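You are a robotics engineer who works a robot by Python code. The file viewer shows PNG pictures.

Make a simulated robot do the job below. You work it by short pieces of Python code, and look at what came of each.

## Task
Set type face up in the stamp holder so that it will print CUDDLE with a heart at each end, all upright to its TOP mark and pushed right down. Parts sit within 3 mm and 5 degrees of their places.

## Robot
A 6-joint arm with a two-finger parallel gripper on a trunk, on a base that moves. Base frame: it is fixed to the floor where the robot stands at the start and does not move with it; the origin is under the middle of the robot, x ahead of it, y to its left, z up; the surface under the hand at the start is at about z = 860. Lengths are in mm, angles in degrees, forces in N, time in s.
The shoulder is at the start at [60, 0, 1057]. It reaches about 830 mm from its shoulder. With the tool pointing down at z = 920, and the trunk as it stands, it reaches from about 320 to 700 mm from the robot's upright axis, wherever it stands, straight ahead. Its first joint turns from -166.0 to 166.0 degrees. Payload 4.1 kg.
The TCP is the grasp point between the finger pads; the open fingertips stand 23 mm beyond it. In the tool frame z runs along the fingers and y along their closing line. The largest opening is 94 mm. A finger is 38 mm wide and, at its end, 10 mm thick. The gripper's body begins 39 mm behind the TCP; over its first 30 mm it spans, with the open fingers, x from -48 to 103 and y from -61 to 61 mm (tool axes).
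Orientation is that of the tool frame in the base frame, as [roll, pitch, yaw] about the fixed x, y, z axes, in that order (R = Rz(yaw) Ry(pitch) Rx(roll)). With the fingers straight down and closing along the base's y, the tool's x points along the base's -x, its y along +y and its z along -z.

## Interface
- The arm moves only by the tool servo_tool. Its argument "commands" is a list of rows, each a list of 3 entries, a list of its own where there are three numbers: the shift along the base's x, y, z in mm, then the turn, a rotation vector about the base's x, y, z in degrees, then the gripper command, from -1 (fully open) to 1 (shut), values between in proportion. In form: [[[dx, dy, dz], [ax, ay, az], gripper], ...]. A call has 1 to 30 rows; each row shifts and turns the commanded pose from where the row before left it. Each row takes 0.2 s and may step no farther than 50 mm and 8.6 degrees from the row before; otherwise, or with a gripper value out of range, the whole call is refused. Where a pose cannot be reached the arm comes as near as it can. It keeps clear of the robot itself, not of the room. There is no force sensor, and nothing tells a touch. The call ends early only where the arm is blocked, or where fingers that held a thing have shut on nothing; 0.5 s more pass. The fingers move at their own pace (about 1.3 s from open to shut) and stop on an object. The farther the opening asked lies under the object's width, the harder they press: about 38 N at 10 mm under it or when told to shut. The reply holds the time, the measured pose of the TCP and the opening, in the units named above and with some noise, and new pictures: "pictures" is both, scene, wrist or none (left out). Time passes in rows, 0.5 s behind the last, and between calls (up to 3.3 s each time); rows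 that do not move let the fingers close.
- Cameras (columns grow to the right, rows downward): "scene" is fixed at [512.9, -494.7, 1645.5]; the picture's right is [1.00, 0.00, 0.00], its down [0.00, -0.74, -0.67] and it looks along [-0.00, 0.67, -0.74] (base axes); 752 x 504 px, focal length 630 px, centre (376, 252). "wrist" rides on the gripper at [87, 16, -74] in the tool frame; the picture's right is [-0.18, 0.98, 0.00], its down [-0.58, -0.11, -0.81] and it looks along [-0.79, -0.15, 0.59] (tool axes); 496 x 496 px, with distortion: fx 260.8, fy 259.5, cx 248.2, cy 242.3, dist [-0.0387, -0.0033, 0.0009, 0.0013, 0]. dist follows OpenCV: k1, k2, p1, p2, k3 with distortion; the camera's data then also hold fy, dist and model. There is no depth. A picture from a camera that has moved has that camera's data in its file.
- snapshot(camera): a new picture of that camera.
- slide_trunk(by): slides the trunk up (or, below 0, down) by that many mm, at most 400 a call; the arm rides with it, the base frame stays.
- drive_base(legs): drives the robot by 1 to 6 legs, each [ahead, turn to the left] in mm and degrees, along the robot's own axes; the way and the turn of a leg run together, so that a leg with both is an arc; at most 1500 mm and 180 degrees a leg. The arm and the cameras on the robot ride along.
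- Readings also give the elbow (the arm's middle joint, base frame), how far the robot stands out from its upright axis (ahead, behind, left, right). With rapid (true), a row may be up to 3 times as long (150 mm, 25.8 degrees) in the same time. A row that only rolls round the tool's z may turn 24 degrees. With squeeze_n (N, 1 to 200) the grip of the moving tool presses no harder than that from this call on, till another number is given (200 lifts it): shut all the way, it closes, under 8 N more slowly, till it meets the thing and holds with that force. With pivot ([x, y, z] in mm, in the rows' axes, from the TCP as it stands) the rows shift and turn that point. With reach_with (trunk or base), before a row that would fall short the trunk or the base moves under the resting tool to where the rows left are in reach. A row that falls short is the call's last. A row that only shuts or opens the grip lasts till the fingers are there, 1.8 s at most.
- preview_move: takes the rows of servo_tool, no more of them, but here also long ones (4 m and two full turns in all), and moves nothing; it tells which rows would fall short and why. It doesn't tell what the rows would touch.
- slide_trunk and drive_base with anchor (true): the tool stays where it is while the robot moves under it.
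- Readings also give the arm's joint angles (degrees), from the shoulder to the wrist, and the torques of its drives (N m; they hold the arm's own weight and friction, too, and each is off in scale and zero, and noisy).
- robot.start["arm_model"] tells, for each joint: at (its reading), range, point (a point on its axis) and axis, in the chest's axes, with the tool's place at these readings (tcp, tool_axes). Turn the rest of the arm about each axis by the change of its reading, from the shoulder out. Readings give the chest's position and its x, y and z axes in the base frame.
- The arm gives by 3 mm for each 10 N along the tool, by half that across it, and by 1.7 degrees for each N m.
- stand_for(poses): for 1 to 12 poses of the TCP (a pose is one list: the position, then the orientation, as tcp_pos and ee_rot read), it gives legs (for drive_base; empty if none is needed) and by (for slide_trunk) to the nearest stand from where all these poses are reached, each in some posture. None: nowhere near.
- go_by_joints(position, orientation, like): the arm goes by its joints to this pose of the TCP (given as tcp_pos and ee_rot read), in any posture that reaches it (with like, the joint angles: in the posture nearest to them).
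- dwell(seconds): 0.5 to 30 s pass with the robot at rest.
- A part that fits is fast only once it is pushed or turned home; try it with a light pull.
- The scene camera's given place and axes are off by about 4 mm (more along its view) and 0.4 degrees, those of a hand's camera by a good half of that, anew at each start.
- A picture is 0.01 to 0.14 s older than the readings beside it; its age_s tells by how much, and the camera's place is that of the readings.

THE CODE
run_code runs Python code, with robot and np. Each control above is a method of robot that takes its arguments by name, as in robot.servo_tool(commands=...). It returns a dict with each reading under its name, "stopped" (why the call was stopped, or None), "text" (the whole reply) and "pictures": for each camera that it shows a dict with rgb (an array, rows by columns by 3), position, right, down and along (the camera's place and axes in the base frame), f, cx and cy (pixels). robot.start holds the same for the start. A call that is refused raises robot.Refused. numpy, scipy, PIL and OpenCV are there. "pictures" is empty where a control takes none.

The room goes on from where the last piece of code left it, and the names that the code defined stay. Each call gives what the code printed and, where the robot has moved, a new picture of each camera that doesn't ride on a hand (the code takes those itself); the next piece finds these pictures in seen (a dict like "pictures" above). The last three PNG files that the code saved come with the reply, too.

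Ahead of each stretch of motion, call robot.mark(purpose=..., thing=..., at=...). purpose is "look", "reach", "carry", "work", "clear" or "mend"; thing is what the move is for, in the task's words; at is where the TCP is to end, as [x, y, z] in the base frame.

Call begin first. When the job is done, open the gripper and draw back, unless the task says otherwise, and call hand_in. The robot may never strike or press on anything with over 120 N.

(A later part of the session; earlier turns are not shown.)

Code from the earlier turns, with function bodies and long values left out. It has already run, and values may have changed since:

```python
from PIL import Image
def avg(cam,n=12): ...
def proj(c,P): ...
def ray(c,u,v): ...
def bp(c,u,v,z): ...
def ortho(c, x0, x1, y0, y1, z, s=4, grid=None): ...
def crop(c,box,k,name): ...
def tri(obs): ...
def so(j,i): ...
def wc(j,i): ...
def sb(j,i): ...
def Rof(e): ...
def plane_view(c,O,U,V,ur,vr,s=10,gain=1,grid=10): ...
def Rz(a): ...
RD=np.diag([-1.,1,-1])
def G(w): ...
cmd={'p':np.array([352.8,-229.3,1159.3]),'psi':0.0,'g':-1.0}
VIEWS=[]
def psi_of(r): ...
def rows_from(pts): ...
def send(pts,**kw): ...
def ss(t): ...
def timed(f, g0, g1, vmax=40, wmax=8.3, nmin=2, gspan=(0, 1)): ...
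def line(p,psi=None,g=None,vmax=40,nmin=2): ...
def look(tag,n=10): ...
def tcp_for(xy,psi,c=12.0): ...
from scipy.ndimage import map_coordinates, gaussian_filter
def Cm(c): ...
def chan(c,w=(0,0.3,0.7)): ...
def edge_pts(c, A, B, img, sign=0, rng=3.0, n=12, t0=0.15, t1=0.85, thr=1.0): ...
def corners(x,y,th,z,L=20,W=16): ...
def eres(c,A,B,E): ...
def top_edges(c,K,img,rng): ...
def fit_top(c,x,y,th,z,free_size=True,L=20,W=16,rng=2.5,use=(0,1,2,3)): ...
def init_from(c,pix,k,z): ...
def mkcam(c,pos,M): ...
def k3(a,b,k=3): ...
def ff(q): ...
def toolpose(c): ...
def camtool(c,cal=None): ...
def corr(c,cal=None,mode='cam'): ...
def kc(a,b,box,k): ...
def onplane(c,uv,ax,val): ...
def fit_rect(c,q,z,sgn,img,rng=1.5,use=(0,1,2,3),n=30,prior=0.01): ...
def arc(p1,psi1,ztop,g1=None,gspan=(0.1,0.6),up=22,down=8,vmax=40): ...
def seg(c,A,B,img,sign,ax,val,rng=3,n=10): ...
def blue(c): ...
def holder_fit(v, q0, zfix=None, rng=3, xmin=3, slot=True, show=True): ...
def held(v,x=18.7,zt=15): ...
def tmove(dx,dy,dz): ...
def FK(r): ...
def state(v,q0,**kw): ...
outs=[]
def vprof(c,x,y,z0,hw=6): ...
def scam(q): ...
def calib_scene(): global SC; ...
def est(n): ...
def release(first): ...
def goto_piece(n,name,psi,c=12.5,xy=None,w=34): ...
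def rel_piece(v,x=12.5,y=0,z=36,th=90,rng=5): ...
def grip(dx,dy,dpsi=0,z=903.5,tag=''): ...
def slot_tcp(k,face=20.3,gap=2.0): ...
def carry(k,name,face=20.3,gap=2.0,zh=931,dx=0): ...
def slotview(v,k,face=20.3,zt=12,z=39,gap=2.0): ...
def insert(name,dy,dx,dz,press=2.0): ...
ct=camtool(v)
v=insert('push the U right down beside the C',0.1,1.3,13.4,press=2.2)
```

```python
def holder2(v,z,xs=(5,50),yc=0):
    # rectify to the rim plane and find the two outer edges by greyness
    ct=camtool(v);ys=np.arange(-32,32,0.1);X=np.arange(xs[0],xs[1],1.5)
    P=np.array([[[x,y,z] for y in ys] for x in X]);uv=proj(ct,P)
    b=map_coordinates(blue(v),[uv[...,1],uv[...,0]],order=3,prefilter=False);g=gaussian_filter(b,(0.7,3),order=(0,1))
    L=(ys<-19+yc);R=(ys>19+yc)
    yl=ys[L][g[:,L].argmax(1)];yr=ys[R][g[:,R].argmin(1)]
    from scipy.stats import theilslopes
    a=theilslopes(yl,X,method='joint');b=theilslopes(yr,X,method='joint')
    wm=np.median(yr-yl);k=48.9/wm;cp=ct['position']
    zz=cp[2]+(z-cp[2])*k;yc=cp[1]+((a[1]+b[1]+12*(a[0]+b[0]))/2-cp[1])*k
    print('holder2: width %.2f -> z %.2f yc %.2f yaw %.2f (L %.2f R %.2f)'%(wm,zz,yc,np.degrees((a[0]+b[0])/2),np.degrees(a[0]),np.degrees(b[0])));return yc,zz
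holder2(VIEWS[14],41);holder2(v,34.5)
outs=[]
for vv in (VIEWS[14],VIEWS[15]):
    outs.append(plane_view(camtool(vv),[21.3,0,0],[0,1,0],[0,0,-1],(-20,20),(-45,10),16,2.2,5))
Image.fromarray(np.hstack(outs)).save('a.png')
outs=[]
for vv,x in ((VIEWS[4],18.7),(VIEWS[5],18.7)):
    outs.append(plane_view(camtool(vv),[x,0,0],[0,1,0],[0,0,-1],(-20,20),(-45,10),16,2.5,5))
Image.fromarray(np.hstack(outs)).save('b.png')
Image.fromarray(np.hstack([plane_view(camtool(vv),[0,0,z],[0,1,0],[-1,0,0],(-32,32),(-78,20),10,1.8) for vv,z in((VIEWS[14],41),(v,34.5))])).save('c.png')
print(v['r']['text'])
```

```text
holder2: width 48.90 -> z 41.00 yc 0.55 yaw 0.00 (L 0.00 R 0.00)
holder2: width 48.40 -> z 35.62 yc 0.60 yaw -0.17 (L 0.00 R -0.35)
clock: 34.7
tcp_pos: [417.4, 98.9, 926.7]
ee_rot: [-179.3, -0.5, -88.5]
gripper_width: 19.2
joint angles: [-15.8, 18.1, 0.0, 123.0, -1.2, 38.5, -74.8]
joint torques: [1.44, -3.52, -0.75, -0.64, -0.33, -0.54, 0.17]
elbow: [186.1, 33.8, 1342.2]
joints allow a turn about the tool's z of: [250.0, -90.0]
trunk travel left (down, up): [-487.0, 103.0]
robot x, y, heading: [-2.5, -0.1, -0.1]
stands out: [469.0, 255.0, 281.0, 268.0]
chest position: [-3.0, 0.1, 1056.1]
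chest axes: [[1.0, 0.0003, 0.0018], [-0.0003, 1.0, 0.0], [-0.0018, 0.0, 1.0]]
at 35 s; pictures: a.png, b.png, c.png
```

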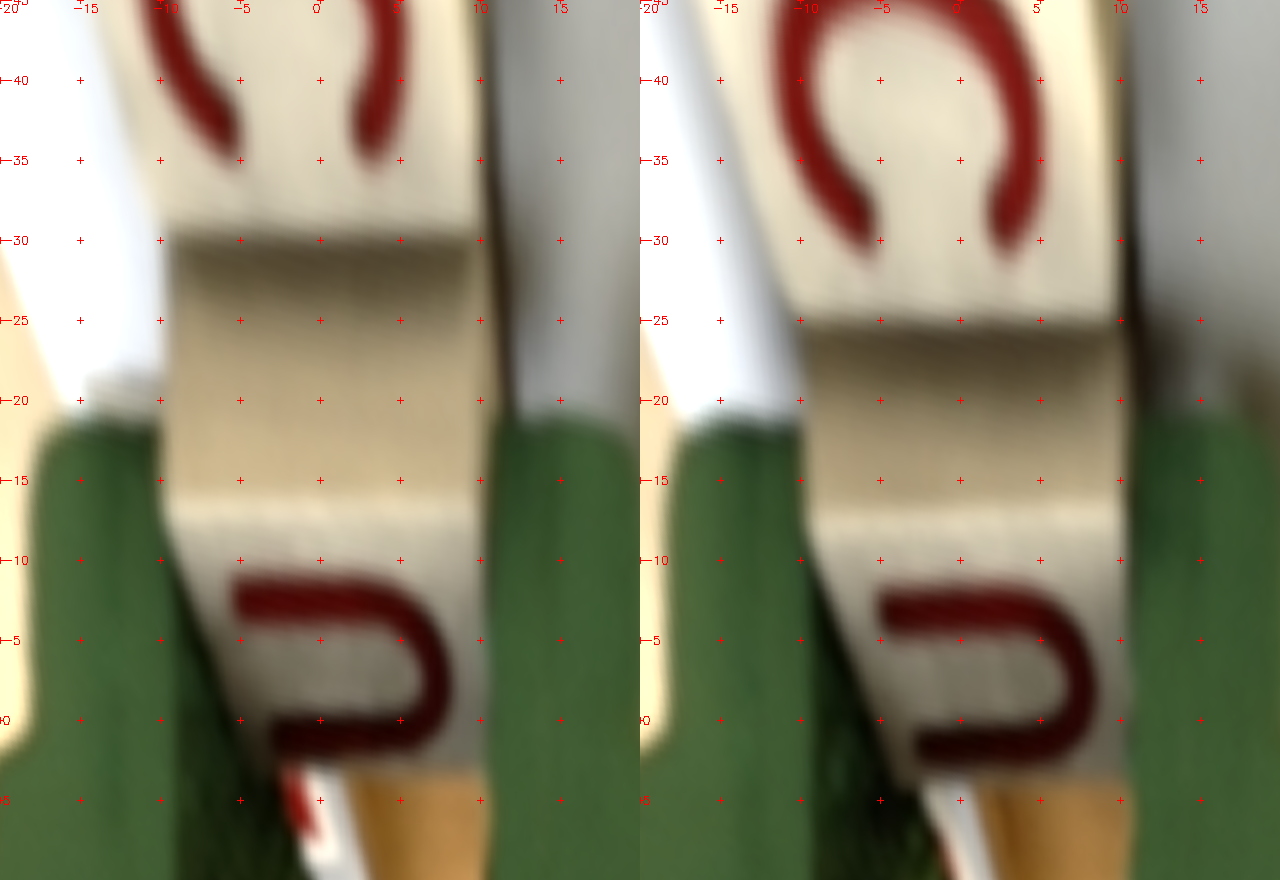

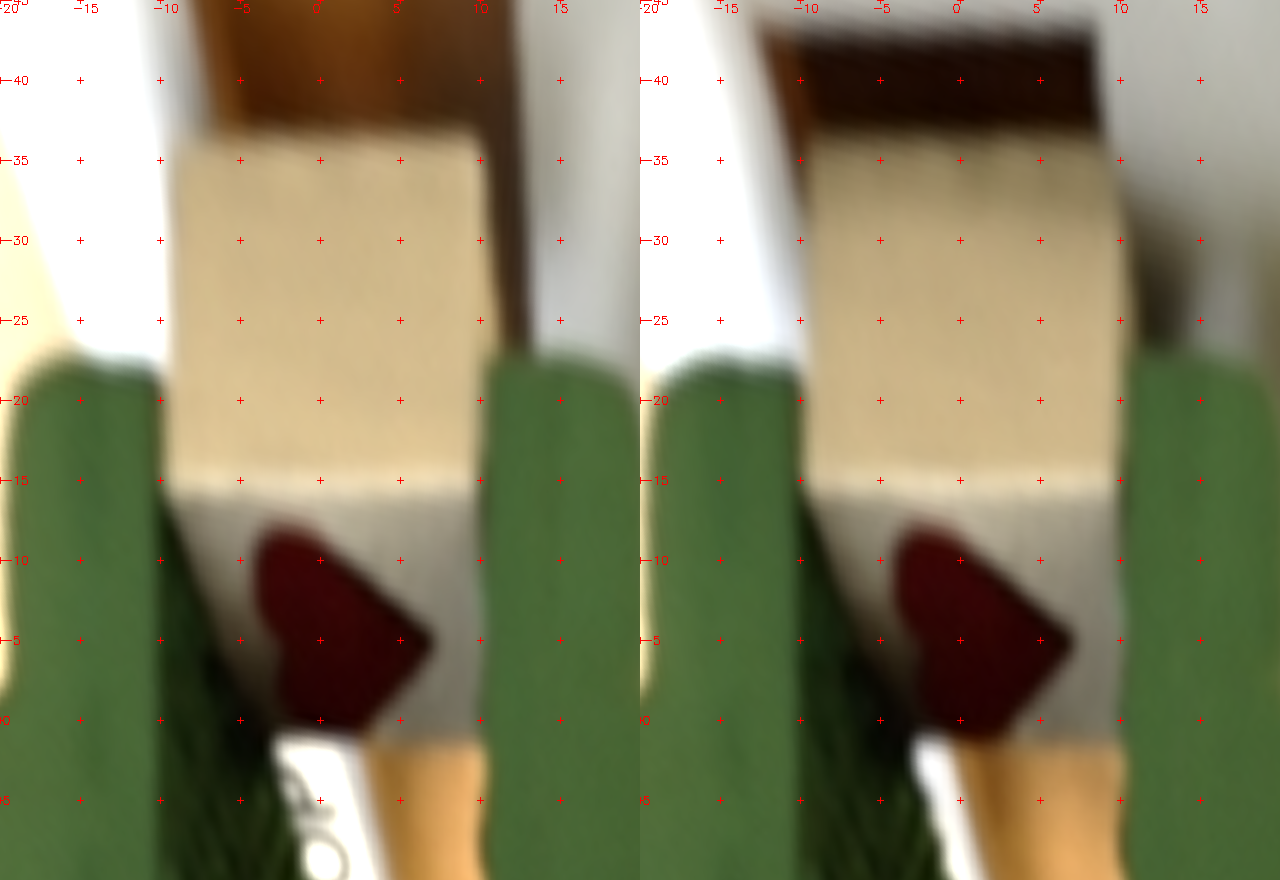

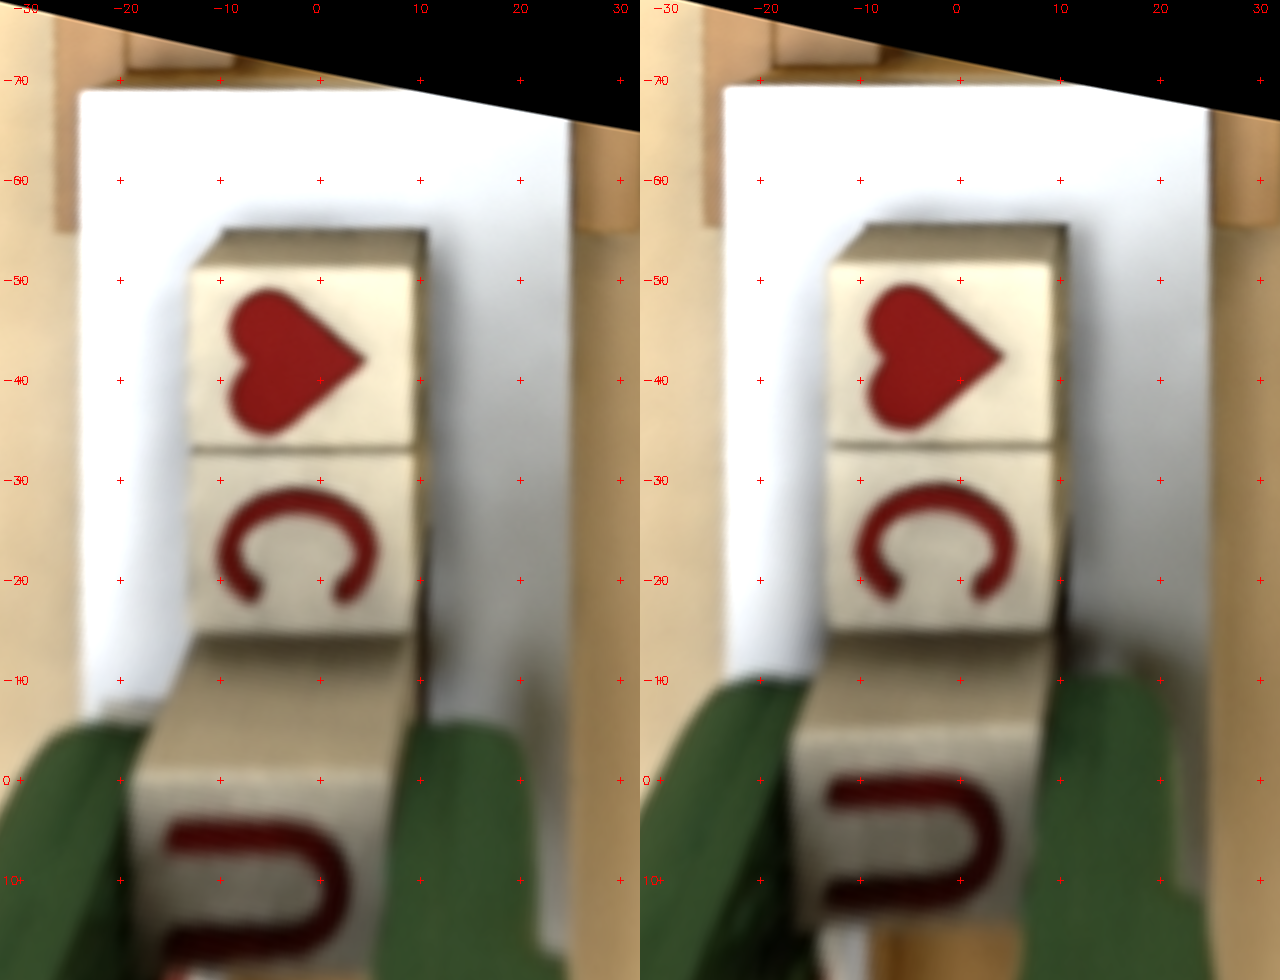

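```python
robot.mark(purpose='mend',thing='U type caught on the rim: ease off and start it into the slot',at=[415,99,924.5])
a=cmd['psi']
r=send([(tmove(-0.5,0,-10),a,1),(tmove(-0.7,0.5,-11.8),a,1),(tmove(-0.7,0.9,-11.3),a,1),(tmove(-0.7,0.9,-7.6),a,1)])
v=look('U retry');print(FK(r)[0]);held(v,21.3,12.5);holder2(v,33)
crop(v,(140,20,330,220),5,'b.png')
```

```text
n 4 cmd [415.04  99.17 924.5 ] 91.7 | got [416.4, 98.6, 923.6] [180.0, -0.2, -88.5] psi 91.50 w 19.4 stopped None t 36.0
   tq [0.28, -15.8, -0.9, -5.98, -0.14, 0.1, 0.15] chest [-0.6, -0.1, 1056.1]
view 16 U retry cam in tool [ 86.26  16.36 -75.2 ] sd [0. 0. 0.]
[414.97  98.4  923.83]
held: yl -9.85 yr 10.45 yc 0.30 yl_low -10.06 ztop 12.17 zbot 33.52
holder2: width 49.10 -> z 32.56 yc -1.17 yaw 0.09 (L 0.17 R 0.00)
at 36 s; pictures: scene, b.png
```

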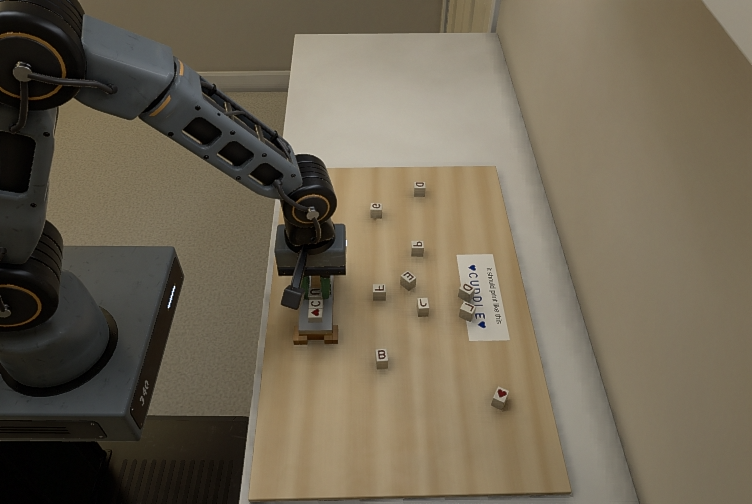

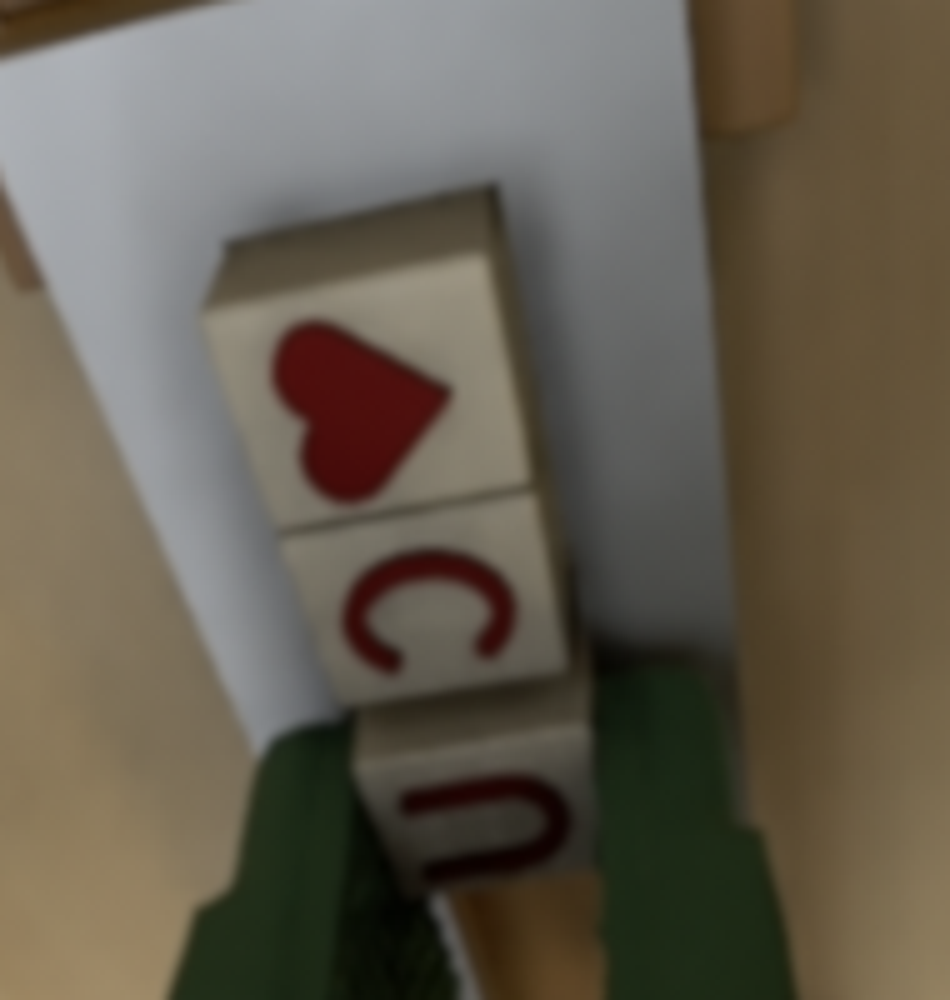

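```python
def seat(name,dy,dx,dz,press=2.0):
    a=cmd['psi']
    pts=[(tmove(min(dx*0.5,1),dy,dz-2.5),a,1)]
    n=max(1,int(np.ceil(dx/4)))
    pts+=[(tmove(dx*(i+1)/n,dy,dz-1.2),a,1) for i in range(n)]
    pts+=[(tmove(dx,dy,dz+press),a,1)]
    robot.mark(purpose='work',thing=name,at=[float(t) for t in tmove(dx,dy,dz)])
    send(pts);return look(name)
def nb_edge(v,zh,x0=23):
    # far top edge of the neighbour already set
    ct=camtool(v);z=zh-14.3
    P=seg(ct,[x0,-7,z],[x0,7,z],chan(v,(1,1,1))/3,0,2,z,4);x=np.median(P[:,0]) if len(P) else np.nan
    print('neighbour face x %.2f'%x,len(P));return x
nb_edge(VIEWS[14],41);nb_edge(v,32.56)
v=seat('push the U right down beside the C',-0.4,1.4,5.8)
print(FK(v['r'])[0]);holder2(v,27);crop(v,(140,20,330,220),5,'b.png')
```

```text
neighbour face x 23.72 10
neighbour face x 23.05 10
n 3 cmd [415.49  97.78 916.7 ] 91.7 | got [416.1, 95.3, 918.3] [-179.8, -0.5, -88.3] psi 91.70 w 19.4 stopped None t 36.7
   tq [0.21, -12.22, -0.91, -4.28, 0.02, -0.12, 0.2] chest [-0.9, -0.2, 1056.3]
view 17 push the U right down beside the C cam in tool [ 86.2   16.09 -74.01] sd [0. 0. 0.]
[415.5   96.15 917.83]
holder2: width 48.95 -> z 26.90 yc -0.82 yaw 0.17 (L 0.35 R 0.00)
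at 37 s; pictures: scene, b.png
```

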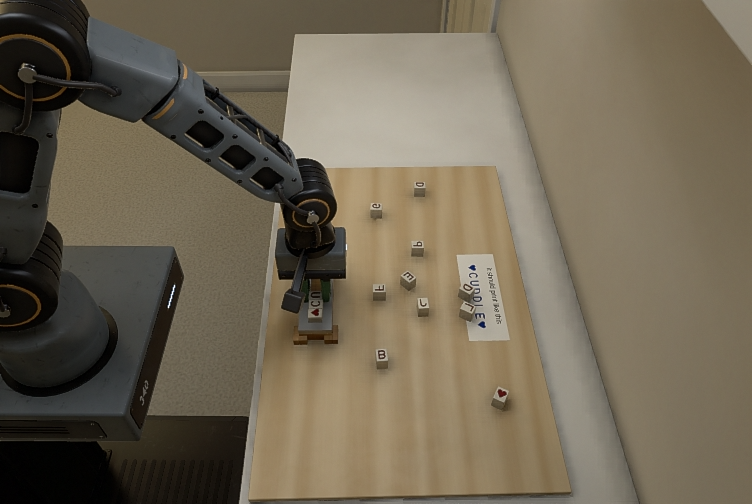

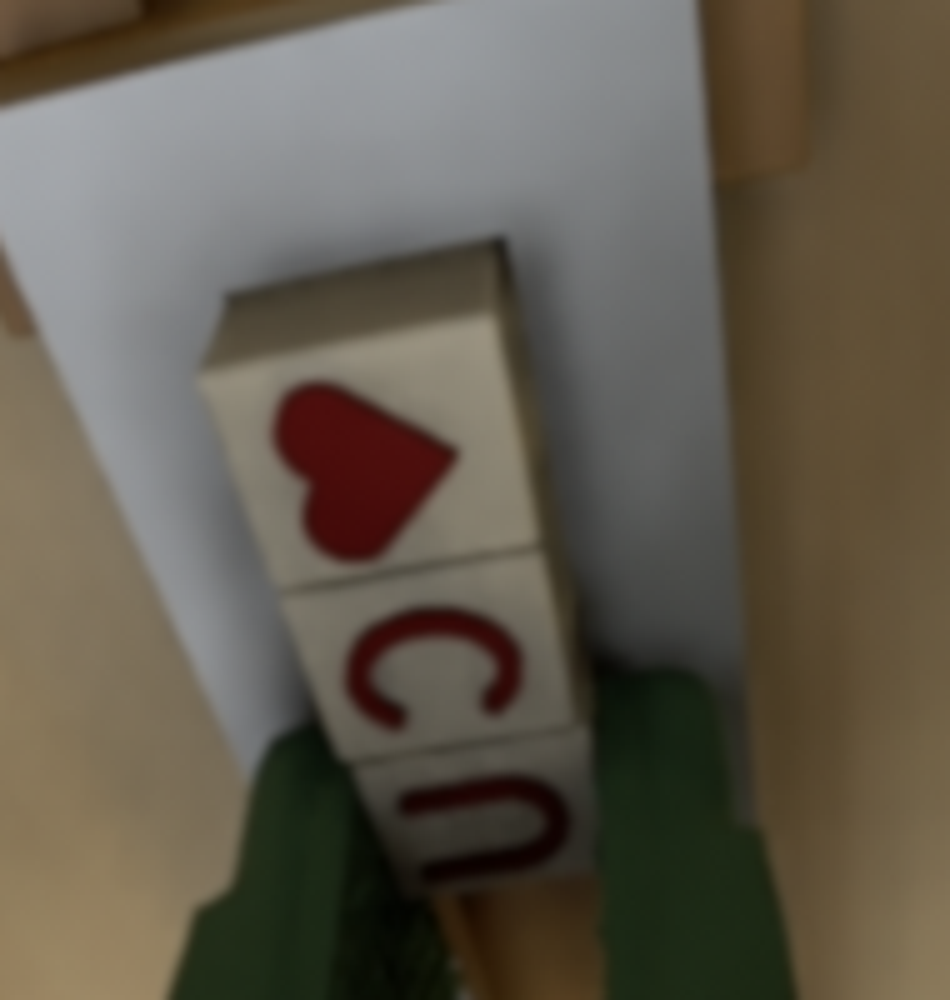

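```python
release(tmove(-0.3,0,-1.8))
v=goto_piece('D2','first D type',55,c=-2.5);q=rel_piece(v,x=-2.5)
```

```text
n 2 cmd [415.48  98.08 918.5 ] 91.7 | got [416.2, 95.2, 918.1] [-179.8, 0.1, -88.4] psi 91.60 w 34.3 stopped None t 37.6
   tq [0.72, -16.21, -0.75, -5.72, 0.06, -0.09, 0.1] chest [-0.6, -0.1, 1056.1]
every row is in reach
n 9 cmd [643.22 109.78 926.  ] 55.0 | got [644.4, 108.2, 923.0] [179.9, 0.0, -124.9] psi 55.10 w 34.3 stopped None t 39.9
   tq [0.56, -28.59, -0.84, -7.88, -0.04, -0.07, 0.1] chest [-0.7, -0.1, 1056.2]
view 18 D2 hover cam in tool [ 89.23  16.53 -74.57] sd [0. 0. 0.]
in tool (z=36.0): x -2.11 y -0.57 th 93.05 L 20.00 W 18.34 sd 0.21 [10, 1, 4, 0] FK-cmd [-0.   -2.7  -3.68] cam-cmd [-0.45 -3.76 -2.63]
at 40 s; pictures: scene, a.png
```

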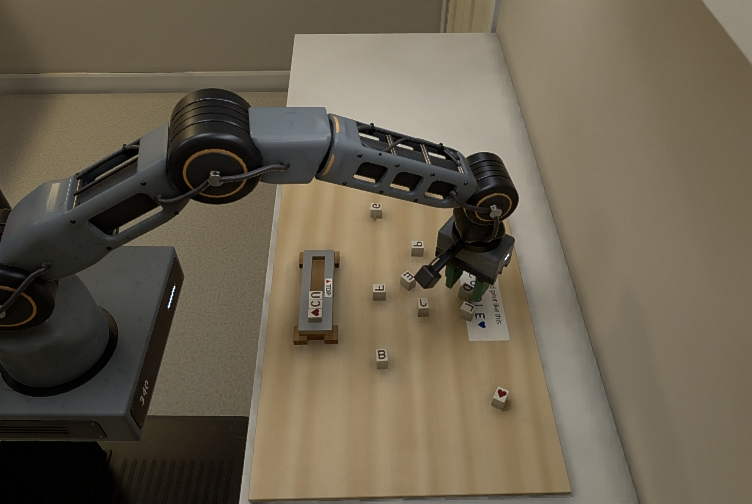

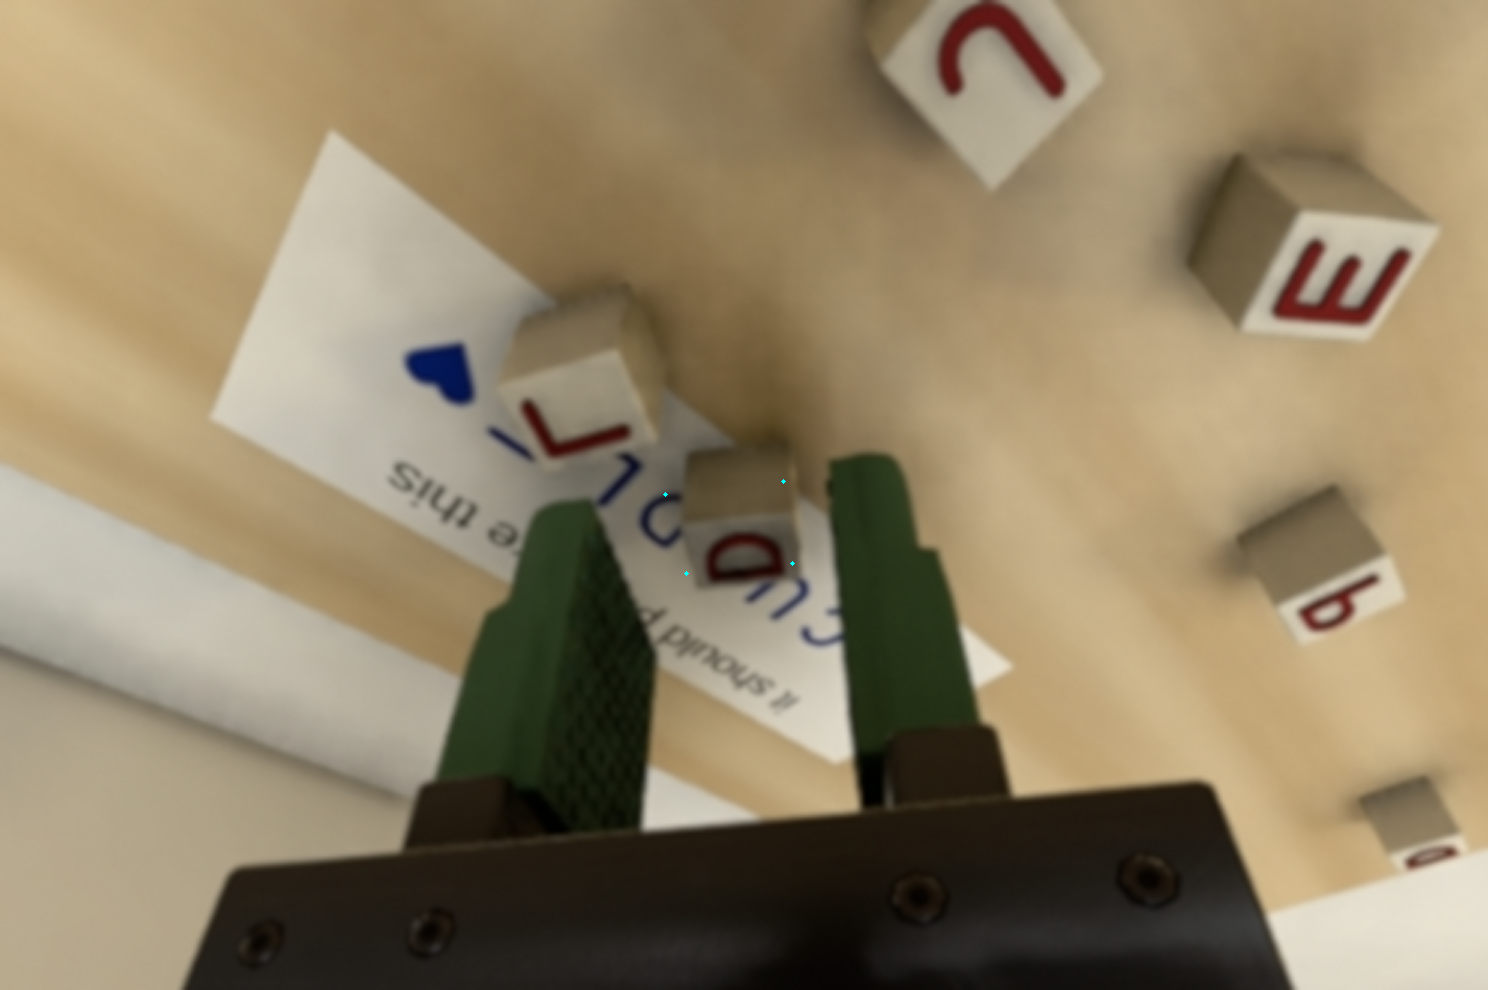

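```python
def best(v):
    r=v['r'];return (toolpose(v)[0]+np.array(r['tcp_pos'])+FK(r)[0]-np.array(r['chest position'])+[0,0,1056.7])/3
for vv in VIEWS: print(vv['tag'][:20],best(vv)-vv['cmd']['p'])
ct=camtool(v);z=best(v)[2]-890
def manual(v,pix,z,k=3):
    ct=camtool(v);P=np.array([onplane(ct,k3(*p,k),2,z) for p in pix]);d=(P[1]-P[0]+P[2]-P[3])/2
    th=np.degrees(np.arctan2(d[1],d[0]));print('manual',P.mean(0),'th %.1f L %.1f'%(th,np.linalg.norm(d)),P[:,:2].ravel().round(1))
    q,e,Es=fit_top(ct,*P.mean(0)[:2],th,z,True,rng=1.5);print('   fit',q,round(e,2),[len(E) for E in Es])
    W=best(v)+Rz(psi_of(v['r']))@RD@P.mean(0);print('   world',W,'psi for it %.1f'%(psi_of(v['r'])-(th-90)));return P.mean(0),th
manual(v,[(684,522),(793,511),(803,576),(699,588)],z)
manual(v,[(497,385),(615,348),(657,438),(546,469)],z)
manual(v,[(1301,210),(1440,226),(1367,340),(1240,329)],z)
Image.fromarray(plane_view(ct,[0,0,z],[0,1,0],[-1,0,0],(-40,30),(-45,25),14,1.8)).save('a.png')
```

```text
h2 high [ 0.25 -0.11  0.39]
h2 low [1.49 1.46 0.85]
h2 new [-0.79  0.29 -0.75]
h2 gripped [-0.39 -0.24  0.03]
h2 over slot [ 1.9  -1.46 -0.22]
h2 at rim [ 0.79 -1.09  0.67]
h2 entering [ 0.75 -1.41  0.03]
h2 down [0.08 0.01 3.94]
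C hover [0.56 0.43 0.71]
C gripped [-0.87 -0.26 -0.84]
C type, to the secon [-0.25 -0.59  0.26]
push the C right dow [ 0.43 -1.26  1.93]
U hover [ 1.4  -1.24 -2.2 ]
U gripped [ 1.5  -0.08 -0.81]
U type, to the third [ 1.82 -0.41  0.39]
push the U right dow [2.07 0.69 9.5 ]
U retry [ 1.02 -0.52 -0.31]
push the U right dow [ 0.78 -2.    1.53]
D2 hover [ 0.48 -2.65 -2.94]
manual [-4.84  1.3  33.06] th 92.5 L 19.1 [  3.4  -7.7   2.3  10.9 -12.8  10.7 -12.2  -8.8]
   fit [-5.84  0.7  91.91 20.   17.51] 0.22 [2, 1, 12, 0]
   world [645.39 111.85 890.  ] psi for it 52.6
manual [ 26.6  -18.26  33.06] th 83.8 L 19.0 [ 33.2 -28.5  35.2  -9.8  20.1  -7.8  18.  -26.9]
   fit [ 26.2  -18.38  84.26  19.72  16.03] 0.34 [8, 9, 12, 12]
   world [643.45  74.87 890.  ] psi for it 61.3
manual [28.16 87.35 33.06] th 103.2 L 19.2 [37.9 79.6 33.5 98.3 18.4 95.  22.8 76.4]
   fit [ 28.1   87.41 102.84  19.88  15.64] 0.09 [12, 12, 12, 12]
   world [555.95 134.02 890.  ] psi for it 41.9
at 40 s; pictures: a.png
```

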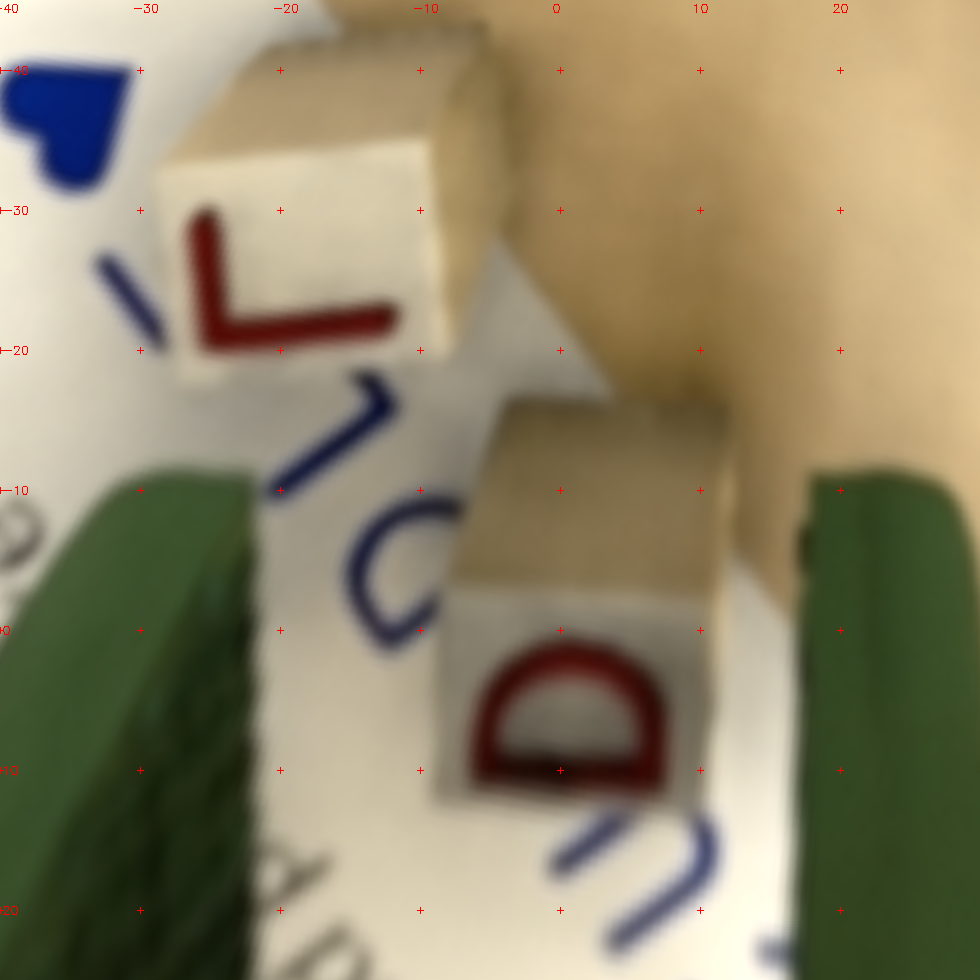

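```python
def grip(dx,dy,dpsi=0,z=903.5,tag='',face=20.5):
    p=tmove(dx,dy,0);p[2]=z;pm=p.copy();pm[2]=z+14;pl=p.copy();pl[2]=z+4;a=cmd['psi']+dpsi
    r=send([(pm,a,cmd['g']),(pl,a,cmd['g']),(p,a,cmd['g']),(p,a,1.0)])
    v=look(tag+' gripped');print('best',best(v),best(v)-cmd['p'])
    ct=camtool(v)
    a=plane_view(ct,[0,-10,0],[1,0,0],[0,0,1],(-25,35),(-10,45),10,2.2)
    b=plane_view(ct,[face,0,0],[0,1,0],[0,0,1],(-30,30),(-10,45),10,2.2)
    Image.fromarray(np.hstack([a,b])).save('a.png');crop(v,(160,100,320,260),6,'b.png')
    held(v,face,best(v)[2]-890.7);return v
v=grip(-4.7,1.1,-2.2,906,'D2',8)
```

```text
n 4 cmd [645.01 114.26 906.  ] 52.8 | got [647.2, 116.0, 906.0] [180.0, -0.1, -127.1] psi 52.90 w 19.0 stopped None t 42.0
   tq [0.29, -28.82, -0.87, -8.26, 0.03, 0.08, 0.23] chest [-0.6, -0.1, 1056.1]
view 19 D2 gripped cam in tool [ 89.13  16.06 -73.24] sd [0. 0. 0.]
best [646.66 114.67 905.15] [ 1.65  0.4  -0.85]
held: yl -10.68 yr nan yc nan yl_low -10.98 ztop nan zbot 36.42
at 42 s; pictures: scene, a.png, b.png
```

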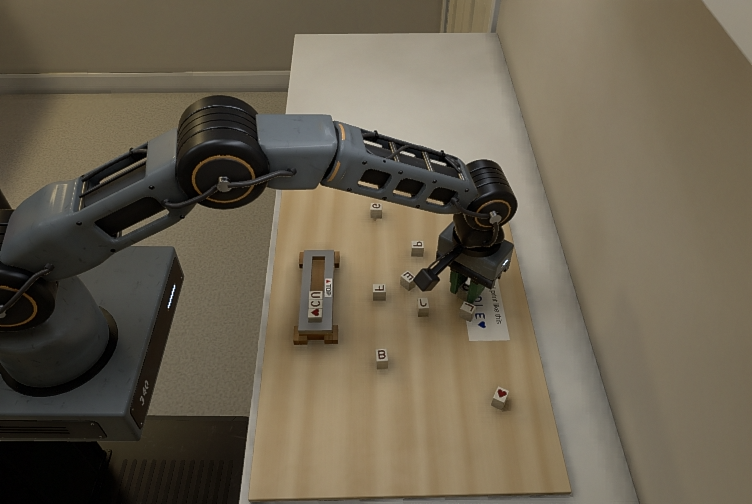

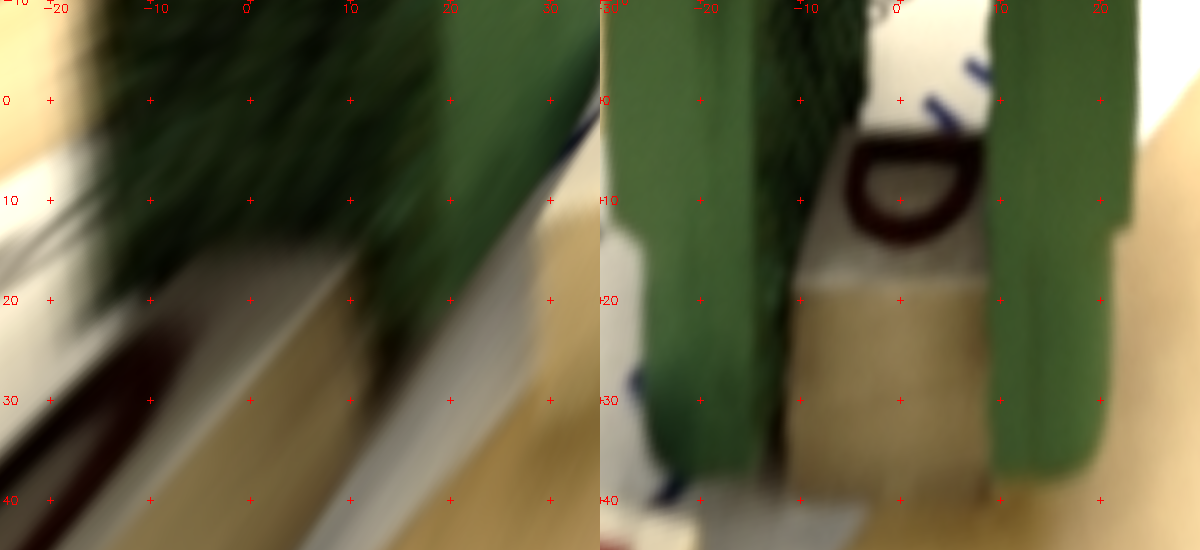

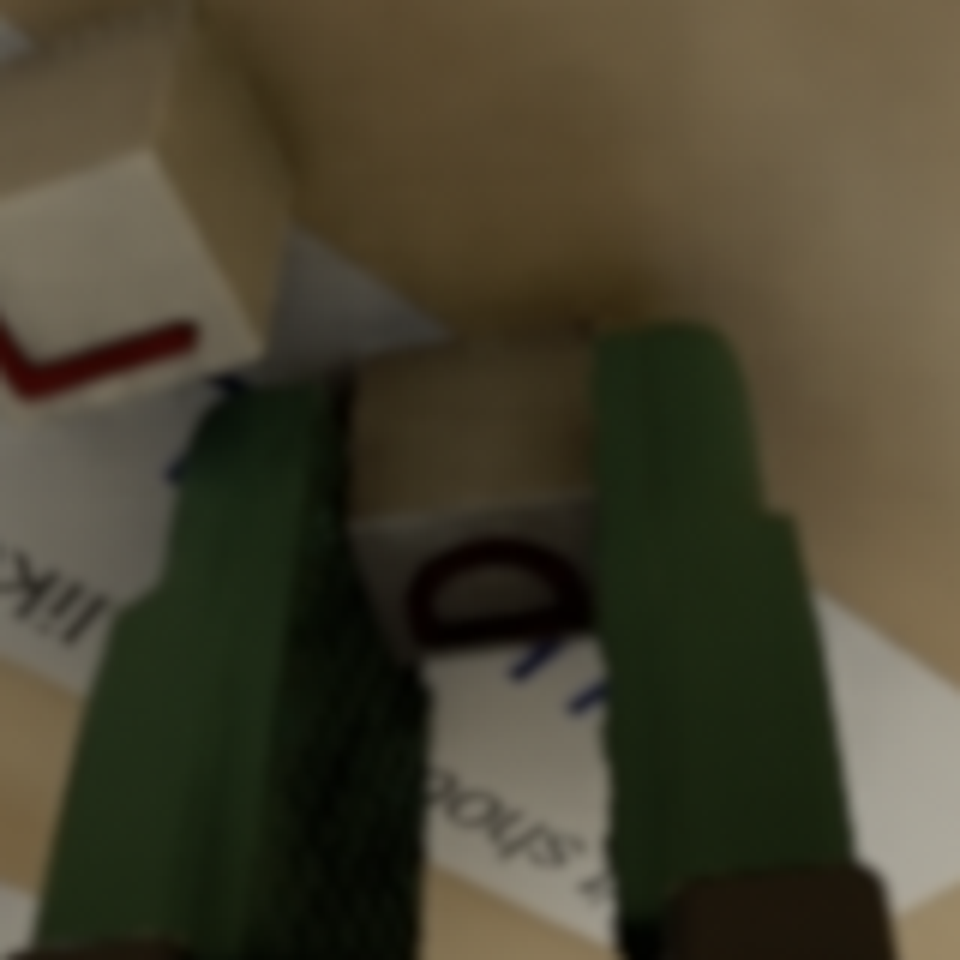

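```python
def carry2(t,psi,name,zh=932.5):
    t=np.array(t,float)
    pts=arc([t[0],t[1],953],psi,966)
    pts+=[(np.r_[t,z],psi,1.0) for z in(943,zh+3.5,zh)]
    assert len(pts)<=30,len(pts)
    pv=robot.preview_move(commands=rows_from(pts))['text'];print(pv);assert 'every row' in pv
    robot.mark(purpose='carry',thing=name,at=[float(t[0]),float(t[1]),920])
    r=send(pts);v=look(name+' over slot');print('best',best(v),best(v)-cmd['p']);return v
def show(v,z):
    crop(v,(140,50,330,260),5,'b.png')
    Image.fromarray(plane_view(camtool(v),[0,0,z],[0,1,0],[-1,0,0],(-32,32),(-70,50),9,1.6)).save('a.png')
    S,_=avg('scene',8);S['rgb']=S['rgb']*1.6;crop(S,(280,240,355,350),9,'c.png')
v=carry2([415.2,113.5],-88.3,'first D type, to the slot beside the U',933)
yc,zh=holder2(v,41,(22,62));show(v,zh)
```

```text
every row is in reach
n 23 cmd [415.2 113.5 933. ] -88.3 | got [417.6, 113.8, 932.0] [179.9, 0.0, 91.6] psi -88.40 w 19.0 stopped None t 47.0
   tq [1.12, -16.53, -0.59, -6.39, 0.04, -0.01, 0.07] chest [-0.6, -0.2, 1056.1]
view 20 first D type, to the slot beside the U over slot cam in tool [ 87.01  15.16 -74.17] sd [0. 0. 0.]
best [416.99 113.91 931.86] [ 1.79  0.41 -1.14]
holder2: width 49.50 -> z 39.60 yc -1.35 yaw 0.12 (L 0.00 R 0.24)
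at 47 s; pictures: scene, b.png, a.png, c.png
```

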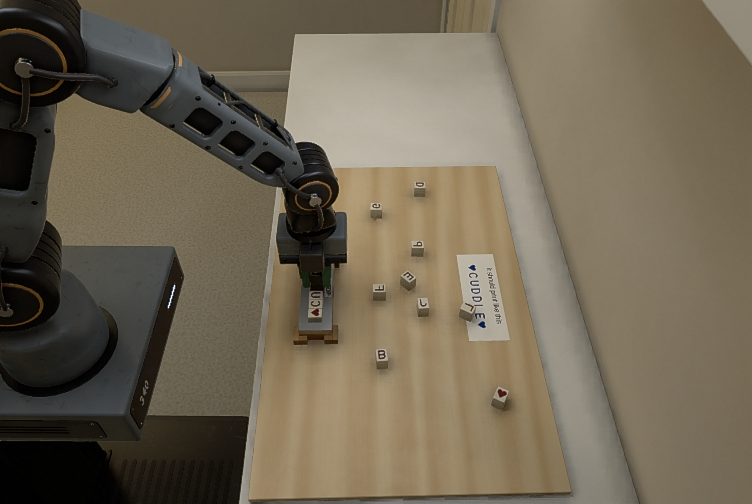

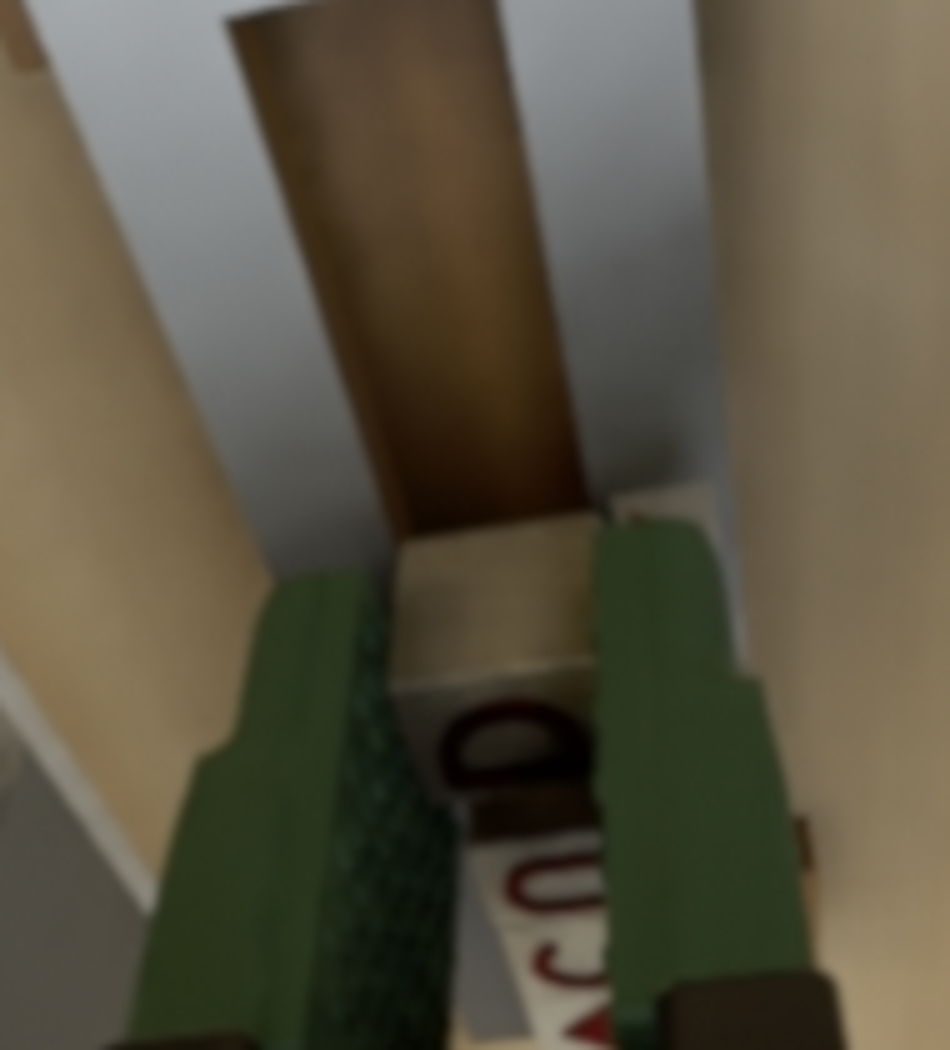

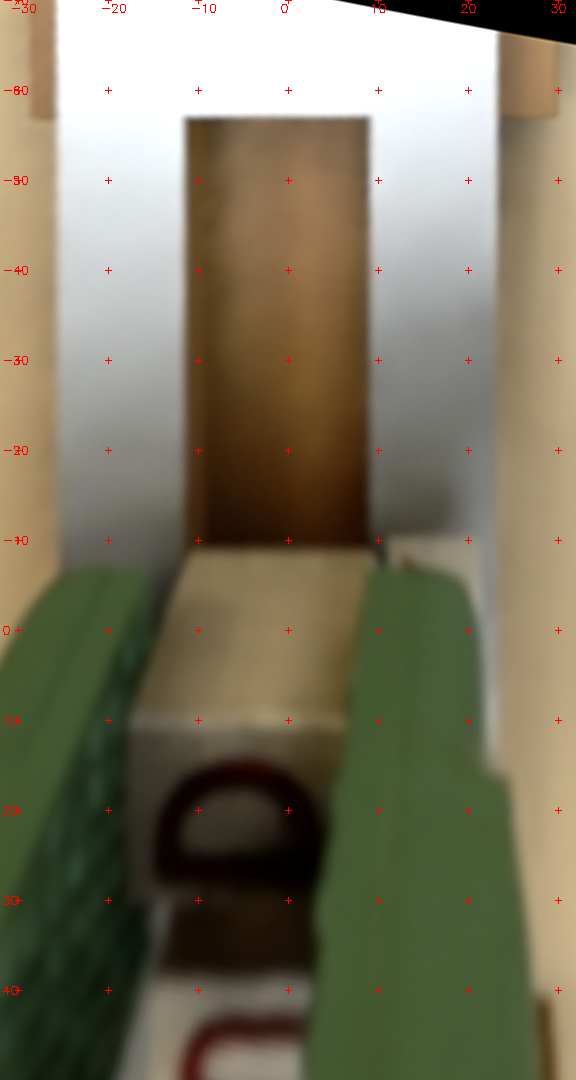

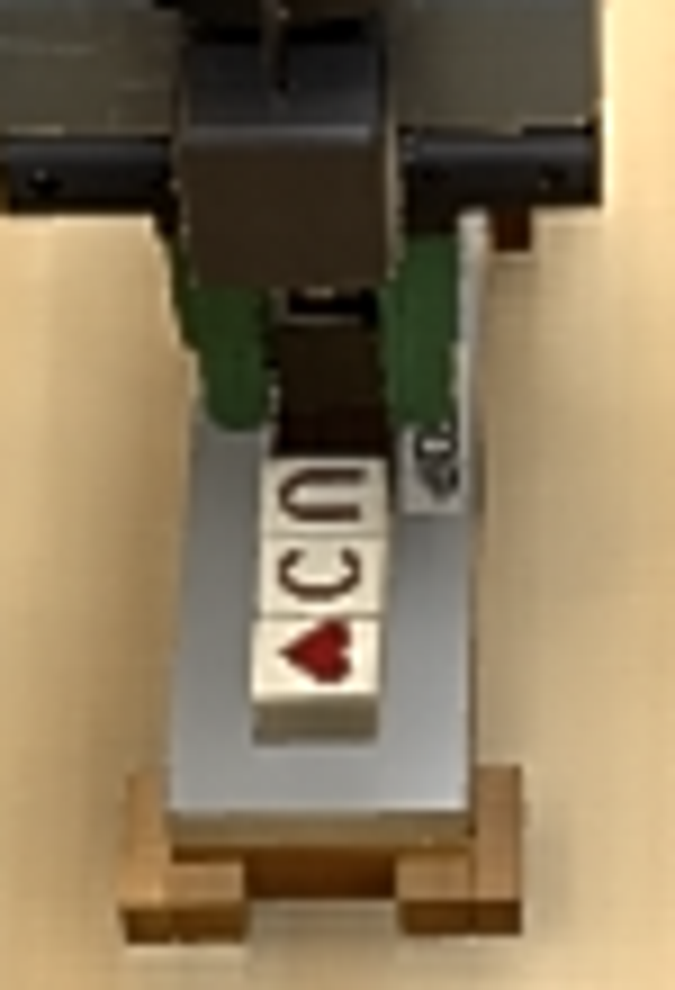

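```python
def enter(dx,dy,dz,tag,xs=(22,60),z=35):
    a=cmd['psi'];r=send([(tmove(dx,dy,0.3),a,1),(tmove(dx,dy,dz*0.5),a,1),(tmove(dx,dy,dz),a,1)])
    v=look(tag+' entering');print('best',best(v),best(v)-cmd['p']);yc,zh=holder2(v,z,xs);crop(v,(140,50,330,260),5,'b.png');return v,yc,zh
v,yc,zh=enter(-0.5,-0.65,4.8,'D2')
```

```text
n 3 cmd [414.57 112.98 928.2 ] -88.3 | got [417.1, 114.5, 927.2] [179.9, 0.0, 91.6] psi -88.40 w 19.0 stopped None t 48.0
   tq [0.52, -16.43, -0.58, -5.83, 0.02, -0.08, 0.12] chest [-0.6, -0.1, 1056.1]
view 21 D2 entering cam in tool [ 86.31  15.45 -75.47] sd [0. 0. 0.]
best [416.54 114.27 927.62] [ 1.97  1.29 -0.58]
holder2: width 48.80 -> z 35.22 yc -0.70 yaw 0.24 (L 0.00 R 0.48)
at 48 s; pictures: scene, b.png
```

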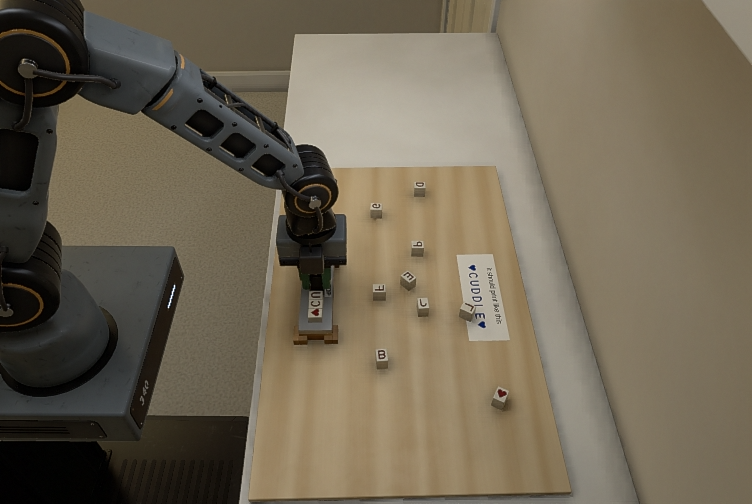

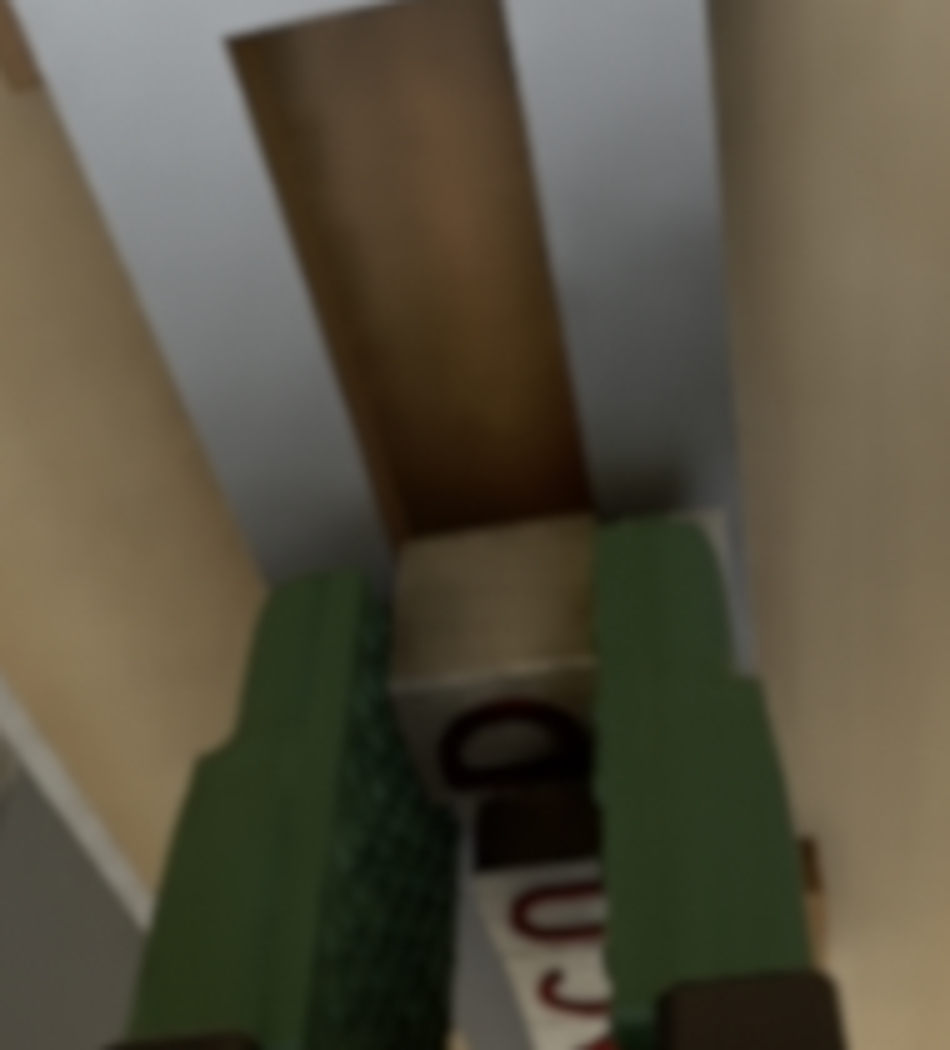

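```python
def seat(name,dy,dx,dz,press=2.0):
    a=cmd['psi']
    pts=[(tmove(np.clip(dx*0.5,-1,1),dy,dz-2.5),a,1)]
    n=max(1,int(np.ceil(abs(dx)/4)))
    pts+=[(tmove(dx*(i+1)/n,dy,dz-1.2),a,1) for i in range(n)]
    pts+=[(tmove(dx,dy,dz+press),a,1)]
    robot.mark(purpose='work',thing=name,at=[float(t) for t in tmove(dx,dy,dz)])
    send(pts);v=look(name);print('best',best(v),best(v)-cmd['p']);return v
v=seat('push the first D right down in the slot',0,-1.5,6.1)
yc,zh=holder2(v,29,(22,60));crop(v,(140,50,330,260),5,'b.png')
assert zh<30.3
release(tmove(0,0,-1.8))
v=goto_piece('D1','second D type',-91,c=12.5,xy=(581.5,346.5));z=best(v)[2]-890;print(best(v)-cmd['p']);q=rel_piece(v,x=12.5,z=z)
S5,_=avg('scene',12);crop(S5,(280,240,355,350),9,'c.png')
```

```text
n 3 cmd [414.61 111.48 920.1 ] -88.3 | got [417.0, 110.9, 920.2] [179.9, 0.0, 91.6] psi -88.40 w 19.0 stopped None t 48.9
   tq [0.43, -16.89, -0.8, -6.4, 0.0, -0.11, 0.22] chest [-0.7, -0.1, 1056.2]
view 22 push the first D right down in the slot cam in tool [ 86.9   15.76 -75.17] sd [0. 0. 0.]
best [416.75 111.21 920.59] [ 2.14 -0.27  0.49]
holder2: width 49.20 -> z 28.37 yc -0.73 yaw 0.00 (L -0.27 R 0.27)
n 2 cmd [414.61 111.48 921.9 ] -88.3 | got [417.9, 111.9, 920.8] [179.9, 0.0, 91.6] psi -88.40 w 33.9 stopped None t 49.8
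   tq [0.75, -16.81, -0.75, -5.84, 0.01, -0.02, 0.12] chest [-0.6, -0.1, 1056.1]
every row is in reach
n 10 cmd [581.28 334.   926.  ] -91.0 | got [585.4, 332.6, 925.5] [-179.8, -0.1, 89.0] psi -91.00 w 33.9 stopped None t 52.3
   tq [1.03, -31.27, -0.82, -7.8, 0.11, -0.1, 0.06] chest [-0.4, 0.0, 1056.1]
view 23 D1 hover cam in tool [ 87.23  15.82 -75.3 ] sd [0. 0. 0.]
[ 3.41 -1.01  0.33]
in tool (z=36.3): x 13.26 y -1.48 th 90.43 L 20.00 W 16.00 sd 0.36 [0, 0, 12, 9] FK-cmd [ 2.18 -0.88  0.21] cam-cmd [ 3.53 -0.75  0.68]
at 52 s; pictures: scene, b.png, a.png, c.png
```

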